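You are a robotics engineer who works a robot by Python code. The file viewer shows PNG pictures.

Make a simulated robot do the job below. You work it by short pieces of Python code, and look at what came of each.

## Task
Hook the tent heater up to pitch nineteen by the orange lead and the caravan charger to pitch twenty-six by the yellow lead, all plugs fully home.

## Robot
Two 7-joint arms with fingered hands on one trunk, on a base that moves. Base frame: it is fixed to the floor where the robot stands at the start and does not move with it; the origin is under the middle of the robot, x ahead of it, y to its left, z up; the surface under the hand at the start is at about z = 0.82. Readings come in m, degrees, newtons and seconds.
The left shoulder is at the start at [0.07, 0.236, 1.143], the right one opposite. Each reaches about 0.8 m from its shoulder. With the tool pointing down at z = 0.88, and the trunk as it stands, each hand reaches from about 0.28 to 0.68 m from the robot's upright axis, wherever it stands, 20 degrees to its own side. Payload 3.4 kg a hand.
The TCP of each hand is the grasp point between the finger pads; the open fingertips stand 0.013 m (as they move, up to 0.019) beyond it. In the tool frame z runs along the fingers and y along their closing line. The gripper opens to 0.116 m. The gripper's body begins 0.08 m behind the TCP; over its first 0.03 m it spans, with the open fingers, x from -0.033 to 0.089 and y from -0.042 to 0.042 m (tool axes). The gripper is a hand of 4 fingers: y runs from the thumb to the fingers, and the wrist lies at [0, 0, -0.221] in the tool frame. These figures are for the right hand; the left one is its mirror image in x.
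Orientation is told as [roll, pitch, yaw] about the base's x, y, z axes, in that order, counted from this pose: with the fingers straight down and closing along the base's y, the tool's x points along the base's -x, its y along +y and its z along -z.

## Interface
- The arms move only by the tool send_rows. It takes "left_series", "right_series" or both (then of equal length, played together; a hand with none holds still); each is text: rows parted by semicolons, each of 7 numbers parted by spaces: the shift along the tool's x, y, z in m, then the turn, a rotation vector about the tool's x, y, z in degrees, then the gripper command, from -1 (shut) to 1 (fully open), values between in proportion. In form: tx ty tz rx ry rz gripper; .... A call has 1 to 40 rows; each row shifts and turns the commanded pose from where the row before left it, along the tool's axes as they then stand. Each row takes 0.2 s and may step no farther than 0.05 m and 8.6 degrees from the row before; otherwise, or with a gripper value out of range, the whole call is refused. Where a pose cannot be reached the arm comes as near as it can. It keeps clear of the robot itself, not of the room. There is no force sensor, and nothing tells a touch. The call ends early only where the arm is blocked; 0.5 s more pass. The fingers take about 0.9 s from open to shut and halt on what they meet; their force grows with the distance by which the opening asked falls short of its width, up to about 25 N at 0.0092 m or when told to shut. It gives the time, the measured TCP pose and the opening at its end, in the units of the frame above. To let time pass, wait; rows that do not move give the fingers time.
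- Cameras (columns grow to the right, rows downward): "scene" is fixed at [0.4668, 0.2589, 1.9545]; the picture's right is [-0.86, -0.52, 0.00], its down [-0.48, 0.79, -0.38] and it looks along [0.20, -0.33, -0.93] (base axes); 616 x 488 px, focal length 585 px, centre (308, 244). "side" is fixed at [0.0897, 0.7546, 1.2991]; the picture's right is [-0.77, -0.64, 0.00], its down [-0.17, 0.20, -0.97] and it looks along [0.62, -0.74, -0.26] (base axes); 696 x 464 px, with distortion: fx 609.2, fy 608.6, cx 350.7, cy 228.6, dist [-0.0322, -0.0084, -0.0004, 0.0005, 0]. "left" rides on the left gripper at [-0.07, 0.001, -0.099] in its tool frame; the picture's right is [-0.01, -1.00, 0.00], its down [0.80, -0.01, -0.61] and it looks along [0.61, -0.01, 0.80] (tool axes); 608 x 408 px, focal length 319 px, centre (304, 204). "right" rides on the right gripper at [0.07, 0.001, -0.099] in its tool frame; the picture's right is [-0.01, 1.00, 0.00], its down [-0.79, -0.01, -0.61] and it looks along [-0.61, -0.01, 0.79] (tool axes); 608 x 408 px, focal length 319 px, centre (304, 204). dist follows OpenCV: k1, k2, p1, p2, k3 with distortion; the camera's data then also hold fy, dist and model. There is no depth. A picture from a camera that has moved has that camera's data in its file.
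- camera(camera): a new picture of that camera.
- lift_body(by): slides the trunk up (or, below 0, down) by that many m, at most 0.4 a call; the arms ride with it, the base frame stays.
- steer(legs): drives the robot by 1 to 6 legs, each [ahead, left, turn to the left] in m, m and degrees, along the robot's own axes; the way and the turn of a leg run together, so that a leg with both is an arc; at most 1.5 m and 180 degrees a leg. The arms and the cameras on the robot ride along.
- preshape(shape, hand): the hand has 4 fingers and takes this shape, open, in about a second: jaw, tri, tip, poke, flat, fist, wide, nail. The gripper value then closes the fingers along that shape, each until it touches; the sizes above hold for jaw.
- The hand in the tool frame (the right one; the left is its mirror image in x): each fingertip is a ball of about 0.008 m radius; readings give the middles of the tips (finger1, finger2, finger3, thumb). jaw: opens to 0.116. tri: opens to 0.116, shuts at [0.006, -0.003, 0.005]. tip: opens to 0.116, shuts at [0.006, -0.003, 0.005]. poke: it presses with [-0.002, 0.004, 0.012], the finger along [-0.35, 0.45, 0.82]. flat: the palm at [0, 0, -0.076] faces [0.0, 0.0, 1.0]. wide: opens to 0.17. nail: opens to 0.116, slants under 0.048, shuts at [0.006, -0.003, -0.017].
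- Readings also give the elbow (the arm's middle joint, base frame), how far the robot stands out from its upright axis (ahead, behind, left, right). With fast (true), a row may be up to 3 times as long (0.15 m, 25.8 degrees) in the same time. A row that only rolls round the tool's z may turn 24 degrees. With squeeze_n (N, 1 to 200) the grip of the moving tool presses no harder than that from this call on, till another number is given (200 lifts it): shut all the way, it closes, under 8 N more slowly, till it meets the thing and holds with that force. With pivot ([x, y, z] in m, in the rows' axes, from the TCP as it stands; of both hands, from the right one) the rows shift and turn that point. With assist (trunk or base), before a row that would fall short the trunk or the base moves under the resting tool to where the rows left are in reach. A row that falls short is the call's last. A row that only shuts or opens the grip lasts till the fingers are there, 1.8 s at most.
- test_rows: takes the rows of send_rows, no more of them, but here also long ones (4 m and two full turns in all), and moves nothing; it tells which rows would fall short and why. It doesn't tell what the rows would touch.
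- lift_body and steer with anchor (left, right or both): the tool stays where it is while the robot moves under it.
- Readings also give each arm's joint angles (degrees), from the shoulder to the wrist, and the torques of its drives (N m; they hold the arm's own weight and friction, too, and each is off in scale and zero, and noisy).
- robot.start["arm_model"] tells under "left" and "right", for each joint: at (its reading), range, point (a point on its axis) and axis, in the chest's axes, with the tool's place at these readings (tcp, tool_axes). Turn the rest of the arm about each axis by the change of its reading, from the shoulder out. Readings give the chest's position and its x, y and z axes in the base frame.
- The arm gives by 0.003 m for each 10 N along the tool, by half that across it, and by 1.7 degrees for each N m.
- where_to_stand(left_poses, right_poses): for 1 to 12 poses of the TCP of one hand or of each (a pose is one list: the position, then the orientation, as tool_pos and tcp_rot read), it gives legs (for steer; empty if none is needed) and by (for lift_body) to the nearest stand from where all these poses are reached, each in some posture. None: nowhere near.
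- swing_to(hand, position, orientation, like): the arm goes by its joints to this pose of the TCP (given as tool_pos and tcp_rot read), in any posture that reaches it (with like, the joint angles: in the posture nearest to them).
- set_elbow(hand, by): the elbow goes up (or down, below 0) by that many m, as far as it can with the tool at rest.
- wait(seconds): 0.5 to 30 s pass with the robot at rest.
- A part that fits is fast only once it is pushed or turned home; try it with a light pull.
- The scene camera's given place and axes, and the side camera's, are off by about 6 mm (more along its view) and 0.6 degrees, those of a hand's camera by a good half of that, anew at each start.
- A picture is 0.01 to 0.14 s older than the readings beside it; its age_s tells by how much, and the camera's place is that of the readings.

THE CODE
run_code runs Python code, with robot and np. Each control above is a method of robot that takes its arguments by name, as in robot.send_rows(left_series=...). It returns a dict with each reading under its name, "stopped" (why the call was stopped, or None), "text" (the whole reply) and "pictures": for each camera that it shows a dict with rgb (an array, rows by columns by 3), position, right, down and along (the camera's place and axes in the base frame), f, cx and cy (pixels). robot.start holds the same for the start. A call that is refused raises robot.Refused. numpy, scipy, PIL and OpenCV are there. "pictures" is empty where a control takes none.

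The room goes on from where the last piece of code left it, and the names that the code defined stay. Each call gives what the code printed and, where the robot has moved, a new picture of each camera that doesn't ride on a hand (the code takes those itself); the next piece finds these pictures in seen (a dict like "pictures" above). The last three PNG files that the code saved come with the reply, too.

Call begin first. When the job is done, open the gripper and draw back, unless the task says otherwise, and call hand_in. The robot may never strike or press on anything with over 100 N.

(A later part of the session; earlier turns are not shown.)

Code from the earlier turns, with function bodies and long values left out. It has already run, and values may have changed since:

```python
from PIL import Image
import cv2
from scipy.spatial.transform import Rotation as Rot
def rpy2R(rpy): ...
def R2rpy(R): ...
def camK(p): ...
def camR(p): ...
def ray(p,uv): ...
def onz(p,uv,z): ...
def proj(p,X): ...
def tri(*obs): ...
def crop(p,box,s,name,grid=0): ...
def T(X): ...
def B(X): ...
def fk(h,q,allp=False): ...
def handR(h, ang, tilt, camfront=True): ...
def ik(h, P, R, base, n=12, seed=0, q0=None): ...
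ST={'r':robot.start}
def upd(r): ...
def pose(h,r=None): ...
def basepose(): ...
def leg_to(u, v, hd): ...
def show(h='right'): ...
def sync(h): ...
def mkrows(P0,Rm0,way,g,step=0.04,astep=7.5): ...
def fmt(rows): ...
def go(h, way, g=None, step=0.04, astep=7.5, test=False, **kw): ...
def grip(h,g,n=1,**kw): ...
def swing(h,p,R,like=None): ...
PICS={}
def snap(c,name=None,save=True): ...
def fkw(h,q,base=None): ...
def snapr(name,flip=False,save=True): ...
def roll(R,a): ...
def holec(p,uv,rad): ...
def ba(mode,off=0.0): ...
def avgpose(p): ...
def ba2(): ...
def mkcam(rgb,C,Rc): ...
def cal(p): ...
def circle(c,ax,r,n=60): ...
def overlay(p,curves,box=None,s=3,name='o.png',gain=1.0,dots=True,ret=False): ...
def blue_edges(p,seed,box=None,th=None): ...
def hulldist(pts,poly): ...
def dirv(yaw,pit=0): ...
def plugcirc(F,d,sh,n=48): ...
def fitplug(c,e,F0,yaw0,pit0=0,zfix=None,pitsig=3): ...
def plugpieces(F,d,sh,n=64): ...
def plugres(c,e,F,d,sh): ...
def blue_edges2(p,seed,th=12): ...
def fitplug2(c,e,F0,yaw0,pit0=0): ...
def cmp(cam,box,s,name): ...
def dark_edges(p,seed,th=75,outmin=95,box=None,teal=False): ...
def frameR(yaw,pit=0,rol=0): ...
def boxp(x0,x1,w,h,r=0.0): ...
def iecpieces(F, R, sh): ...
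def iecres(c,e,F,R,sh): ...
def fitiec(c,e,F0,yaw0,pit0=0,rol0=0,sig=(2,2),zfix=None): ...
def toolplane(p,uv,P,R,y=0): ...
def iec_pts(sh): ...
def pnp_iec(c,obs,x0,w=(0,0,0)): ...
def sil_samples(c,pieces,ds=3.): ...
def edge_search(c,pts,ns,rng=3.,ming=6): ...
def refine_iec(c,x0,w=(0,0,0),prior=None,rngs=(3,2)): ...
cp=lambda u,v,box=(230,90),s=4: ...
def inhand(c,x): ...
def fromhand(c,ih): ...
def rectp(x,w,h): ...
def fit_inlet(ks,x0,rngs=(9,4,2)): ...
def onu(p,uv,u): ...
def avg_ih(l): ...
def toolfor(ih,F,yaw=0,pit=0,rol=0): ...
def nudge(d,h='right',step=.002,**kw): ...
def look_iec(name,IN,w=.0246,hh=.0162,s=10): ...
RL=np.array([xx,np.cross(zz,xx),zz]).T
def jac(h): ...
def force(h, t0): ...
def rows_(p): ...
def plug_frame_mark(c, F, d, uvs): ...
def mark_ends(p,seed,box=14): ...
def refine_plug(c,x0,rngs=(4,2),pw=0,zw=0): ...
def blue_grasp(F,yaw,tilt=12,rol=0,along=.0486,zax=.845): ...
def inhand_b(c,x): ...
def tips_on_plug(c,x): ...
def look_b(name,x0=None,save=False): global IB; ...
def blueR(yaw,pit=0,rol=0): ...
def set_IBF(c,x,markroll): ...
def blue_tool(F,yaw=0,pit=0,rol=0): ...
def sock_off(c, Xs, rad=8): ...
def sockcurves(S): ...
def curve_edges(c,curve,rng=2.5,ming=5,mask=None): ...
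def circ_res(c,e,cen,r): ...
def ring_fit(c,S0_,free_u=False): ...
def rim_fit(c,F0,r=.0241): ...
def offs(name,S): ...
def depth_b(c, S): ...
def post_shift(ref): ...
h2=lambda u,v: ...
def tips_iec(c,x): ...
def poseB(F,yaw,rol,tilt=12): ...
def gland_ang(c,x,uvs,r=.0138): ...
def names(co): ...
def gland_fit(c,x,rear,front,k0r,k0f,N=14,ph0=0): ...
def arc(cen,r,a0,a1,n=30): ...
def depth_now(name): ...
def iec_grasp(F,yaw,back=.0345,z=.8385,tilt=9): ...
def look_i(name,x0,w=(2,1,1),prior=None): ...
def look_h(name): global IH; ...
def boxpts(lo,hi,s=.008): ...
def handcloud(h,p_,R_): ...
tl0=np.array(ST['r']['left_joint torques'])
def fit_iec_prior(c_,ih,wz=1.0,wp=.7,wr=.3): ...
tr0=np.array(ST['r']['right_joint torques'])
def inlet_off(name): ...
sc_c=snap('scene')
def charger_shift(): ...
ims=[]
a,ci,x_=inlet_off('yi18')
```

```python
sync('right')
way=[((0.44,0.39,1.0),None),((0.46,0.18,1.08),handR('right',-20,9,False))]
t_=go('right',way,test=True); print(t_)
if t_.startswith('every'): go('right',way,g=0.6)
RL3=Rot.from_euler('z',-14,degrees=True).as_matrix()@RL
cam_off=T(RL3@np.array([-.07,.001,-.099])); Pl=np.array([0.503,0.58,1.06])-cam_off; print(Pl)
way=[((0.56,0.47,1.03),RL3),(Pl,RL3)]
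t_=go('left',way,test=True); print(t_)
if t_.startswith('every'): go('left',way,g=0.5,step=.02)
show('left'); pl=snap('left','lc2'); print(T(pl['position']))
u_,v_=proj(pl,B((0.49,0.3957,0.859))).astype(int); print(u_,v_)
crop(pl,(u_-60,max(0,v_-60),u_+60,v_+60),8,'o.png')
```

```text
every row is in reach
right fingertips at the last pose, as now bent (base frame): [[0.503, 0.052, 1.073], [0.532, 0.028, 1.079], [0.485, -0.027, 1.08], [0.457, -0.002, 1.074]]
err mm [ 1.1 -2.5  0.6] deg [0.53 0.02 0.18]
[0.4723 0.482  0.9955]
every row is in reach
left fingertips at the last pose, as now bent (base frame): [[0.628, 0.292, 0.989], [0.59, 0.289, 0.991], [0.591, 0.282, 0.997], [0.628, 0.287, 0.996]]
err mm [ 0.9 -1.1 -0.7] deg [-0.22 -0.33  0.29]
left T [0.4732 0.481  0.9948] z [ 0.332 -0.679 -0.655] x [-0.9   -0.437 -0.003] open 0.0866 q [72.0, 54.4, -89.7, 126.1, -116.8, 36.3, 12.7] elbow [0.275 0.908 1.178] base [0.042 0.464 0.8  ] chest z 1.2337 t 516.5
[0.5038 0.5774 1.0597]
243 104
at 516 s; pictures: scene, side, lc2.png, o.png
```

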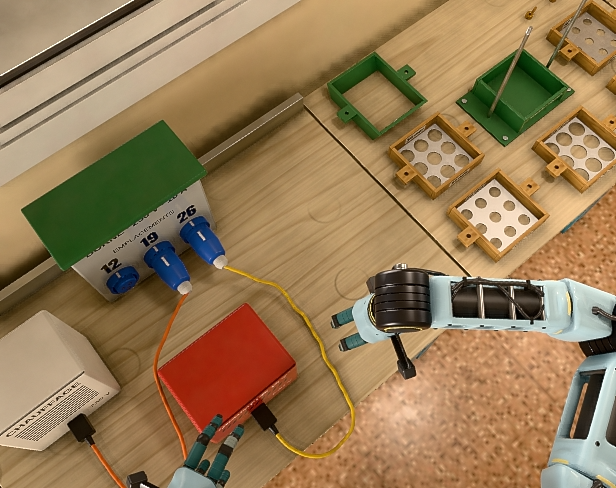

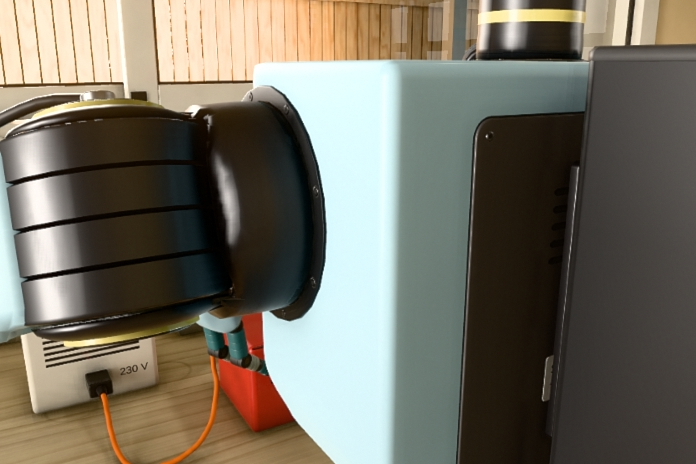

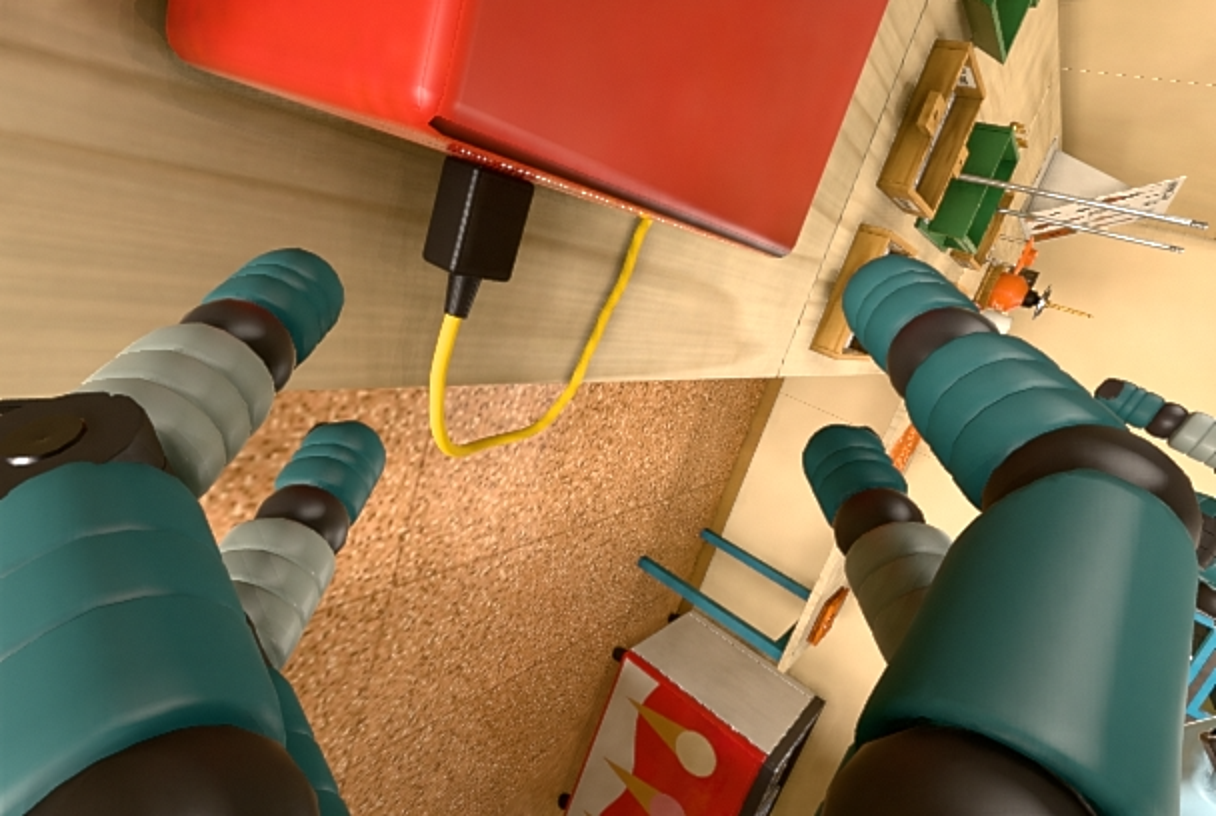

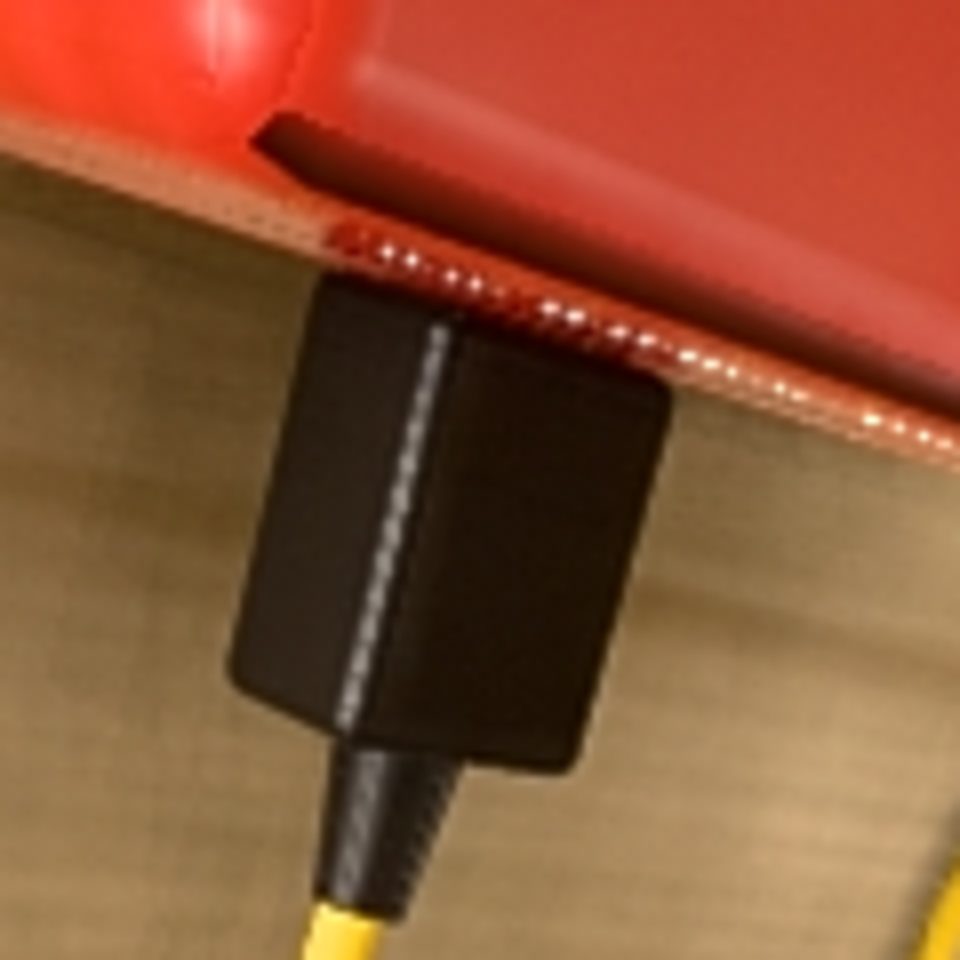

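```python
way=[((0.50,0.55,1.06),RL3),((0.50,0.66,1.12),RL3)]
t_=go('left',way,test=True); print(t_)
if t_.startswith('every'): go('left',way,g=1,step=.025)
grip('right',1,2,squeeze_n=200)
upd(robot.lift_body(by=0.12)); sync('right'); sync('left')
upd(robot.steer(legs=[[-0.18,-0.25,0]])); sync('right'); sync('left')
upd(robot.wait(seconds=4)); show('right'); show('left')
pf=snap('scene','s_end'); ps=snap('side','side_end')
s0=robot.start['pictures']['scene']['rgb']
Image.fromarray(((s0.astype(float)+pf['rgb'])/2).astype(np.uint8)).resize((1232,976),Image.BICUBIC).save('blend.png')
```

```text
every row is in reach
left fingertips at the last pose, as now bent (base frame): [[0.711, 0.48, 1.078], [0.673, 0.477, 1.079], [0.68, 0.409, 1.156], [0.718, 0.412, 1.156]]
err mm [-1.1  0.1  0.4] deg [-0.35 -0.28  0.19]
opening 0.1159 [[0.0184, 0.0664, 0.0047], [-0.0189, 0.0659, 0.0049], [-0.0185, -0.0659, 0.0039], [0.0186, -0.0656, 0.005]]
right T [ 0.287  -0.062   1.2007] z [ 0.145 -0.049 -0.988] x [-0.93   0.335 -0.153] open 0.1159 q [85.3, 73.7, -71.0, 124.3, 88.7, -99.6, -19.6] elbow [ 0.049 -0.269  1.349] base [-0.134  0.222  1.1  ] chest z 1.3505 t 529.4
left T [0.3253 0.4175 1.2409] z [ 0.332 -0.678 -0.656] x [-0.899 -0.438 -0.002] open 0.1159 q [83.7, 82.4, -76.5, 120.2, -61.8, 53.8, -34.3] elbow [-0.008  0.726  1.348] base [-0.134  0.222  1.1  ] chest z 1.3505 t 529.4
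at 529 s; pictures: scene, side, s_end.png, side_end.png, blend.png
```

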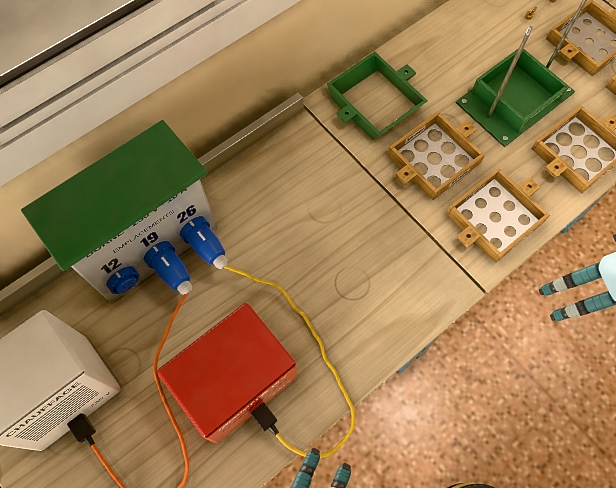

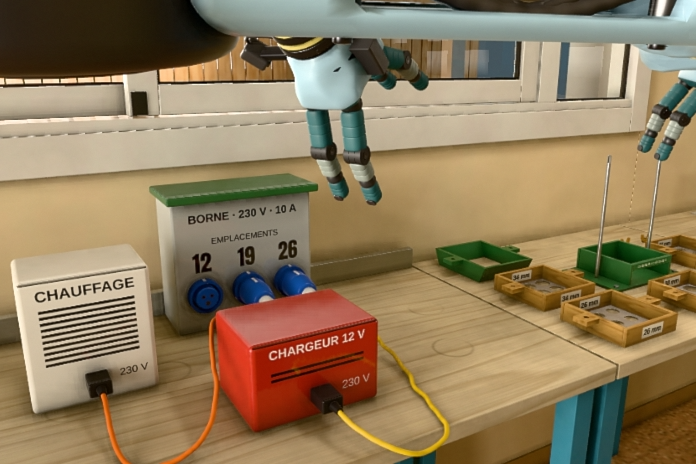

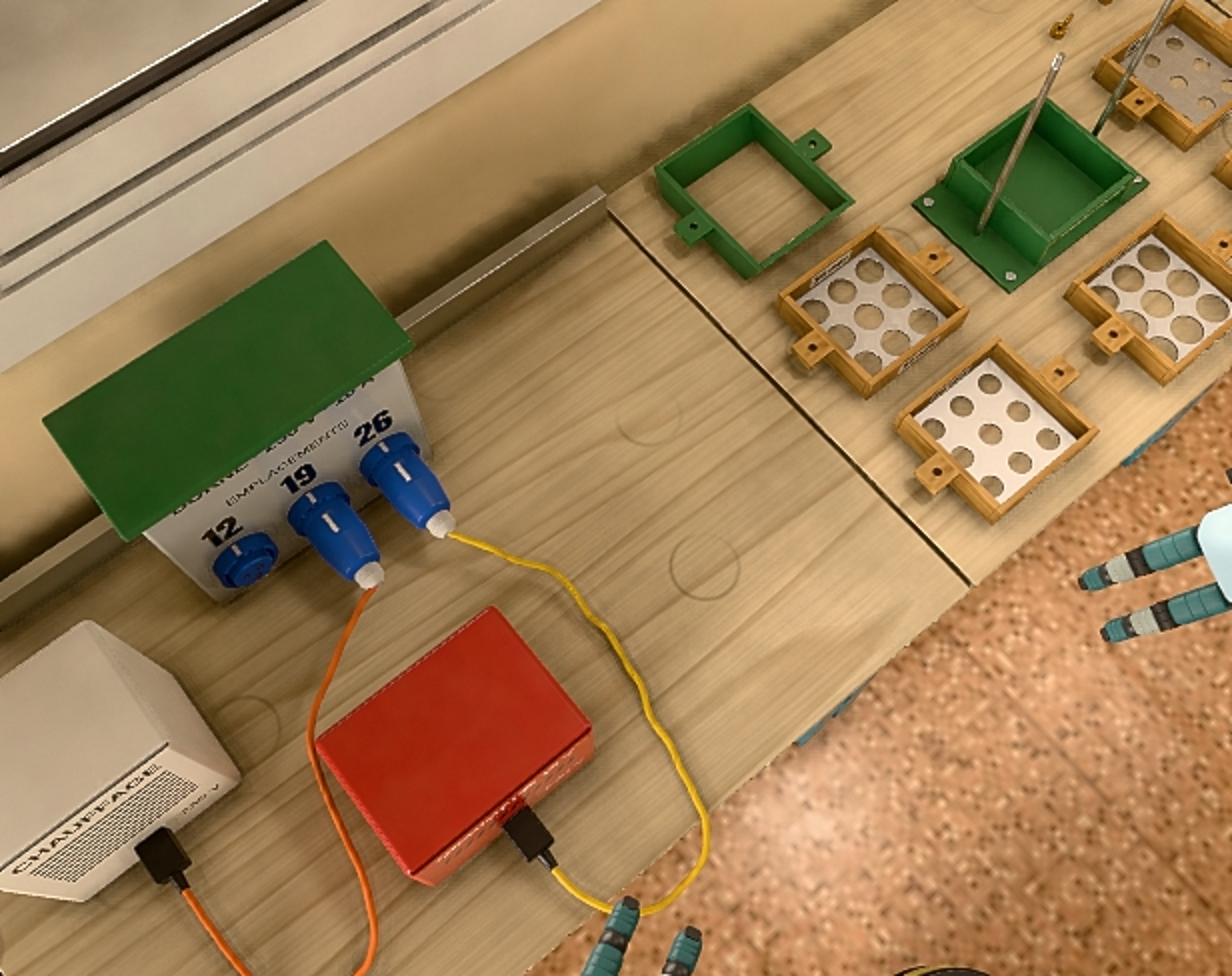

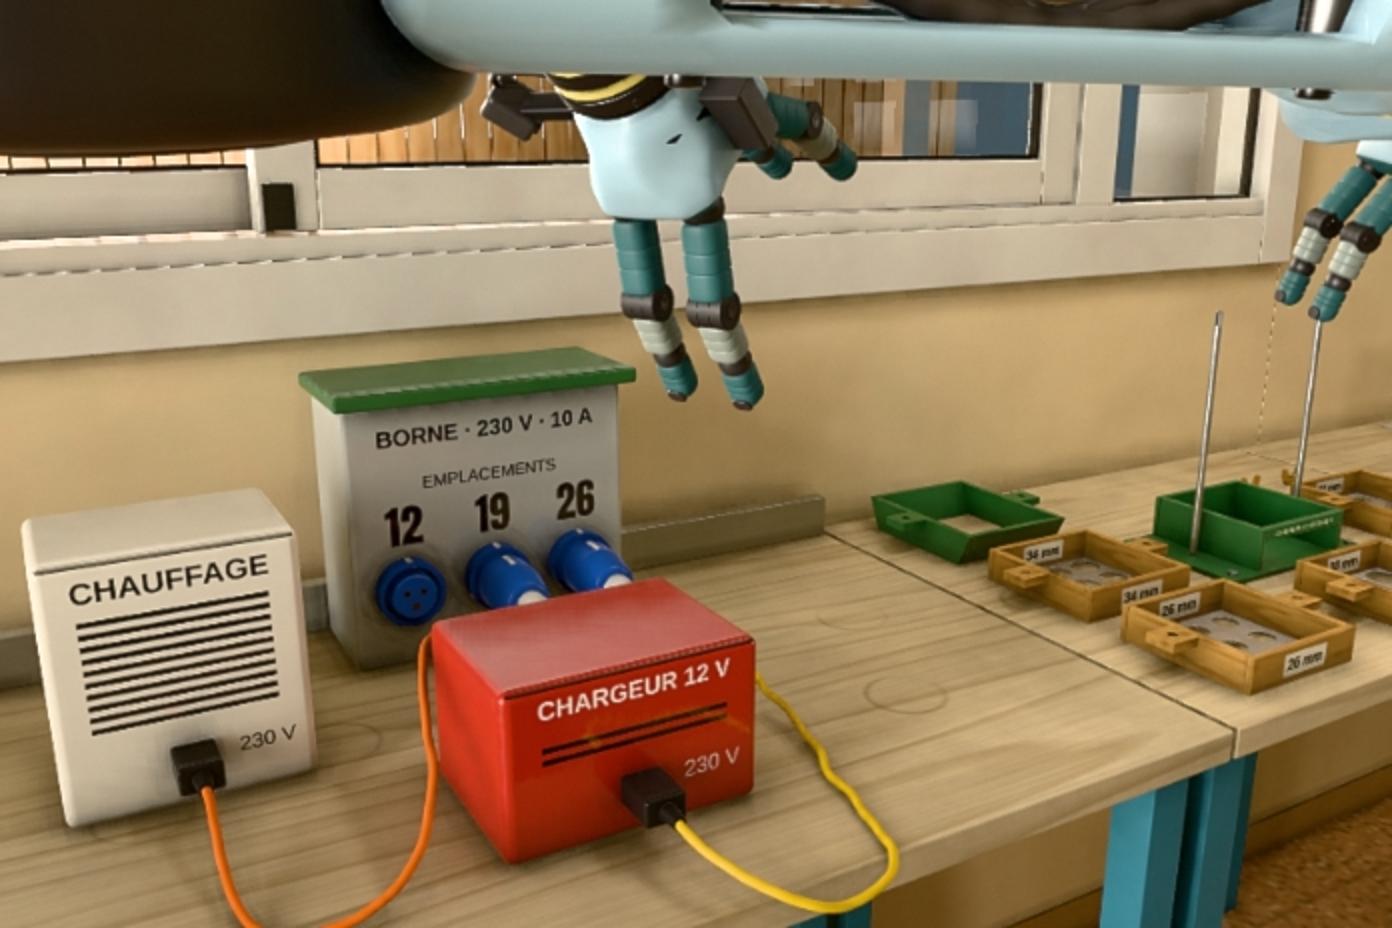

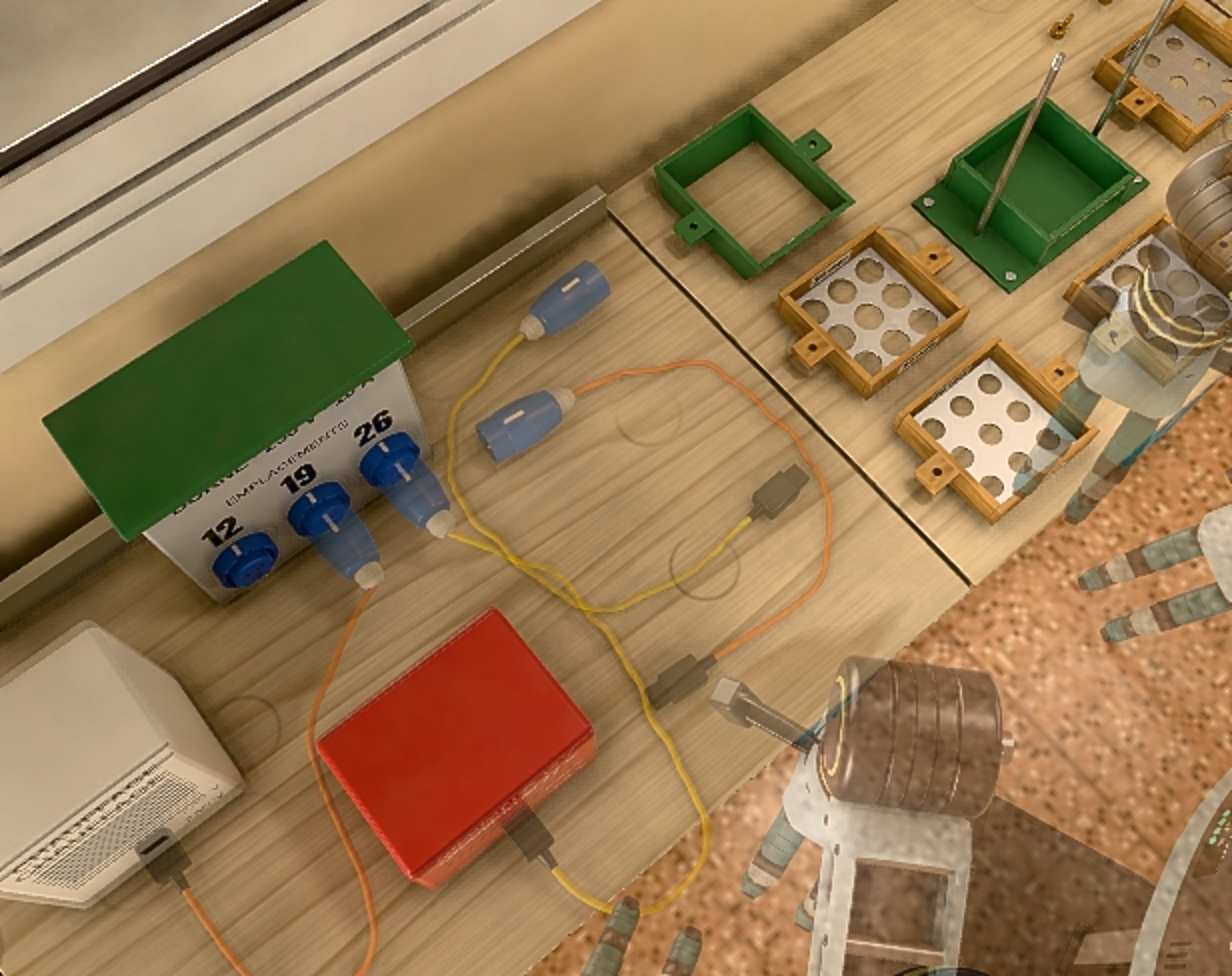

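```python
crop(pf,(110,190,250,330),6,'o.png')
old=PICS['s_now']['rgb'].astype(np.float32).mean(2); new=pf['rgb'].astype(np.float32).mean(2)
for n,(a0,b0,a1,b1) in {'plug19':(144,238,196,298),'heaterplug':(60,406,104,450),'post':(25,125,129,265)}.items():
    print(n,np.round(cv2.phaseCorrelate(old[b0:b1,a0:a1].copy(),new[b0:b1,a0:a1].copy())[0],2))
g19=T(onz(pf,(184.5,287.3),.897)); g26=T(onz(pf,(220.3,261.5),.897)); print(g19.round(4),g26.round(4))
crop(ps,(70,350,370,440),4,'o2.png')
```

```text
plug19 [-0.07  0.03]
heaterplug [0.44 0.5 ]
post [-0.01  0.01]
[0.7662 0.3679 0.897 ] [0.7661 0.2846 0.897 ]
at 529 s; pictures: o.png, o2.png
```

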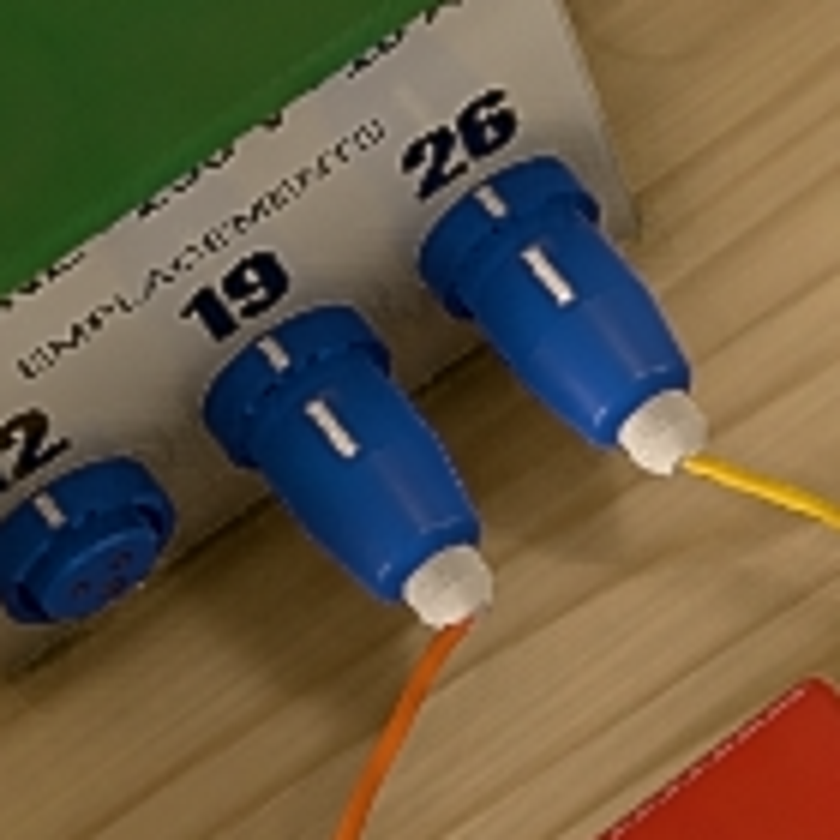

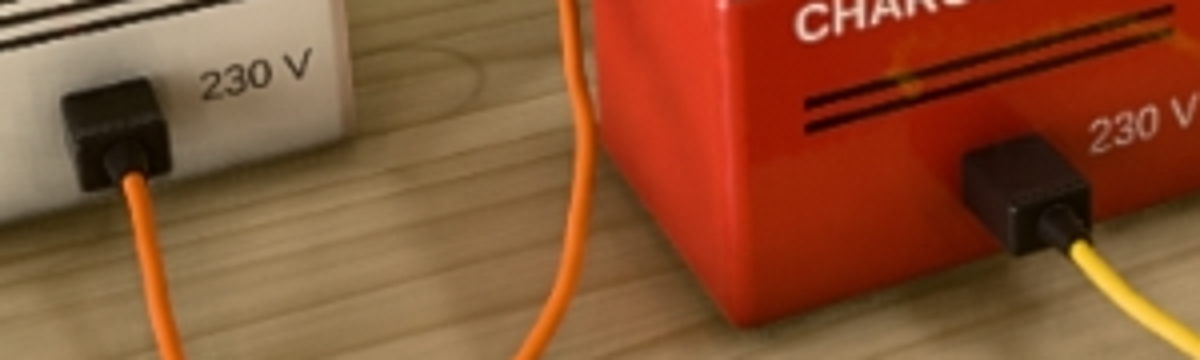

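Request:
hand_in()

```text
Handed in.
```

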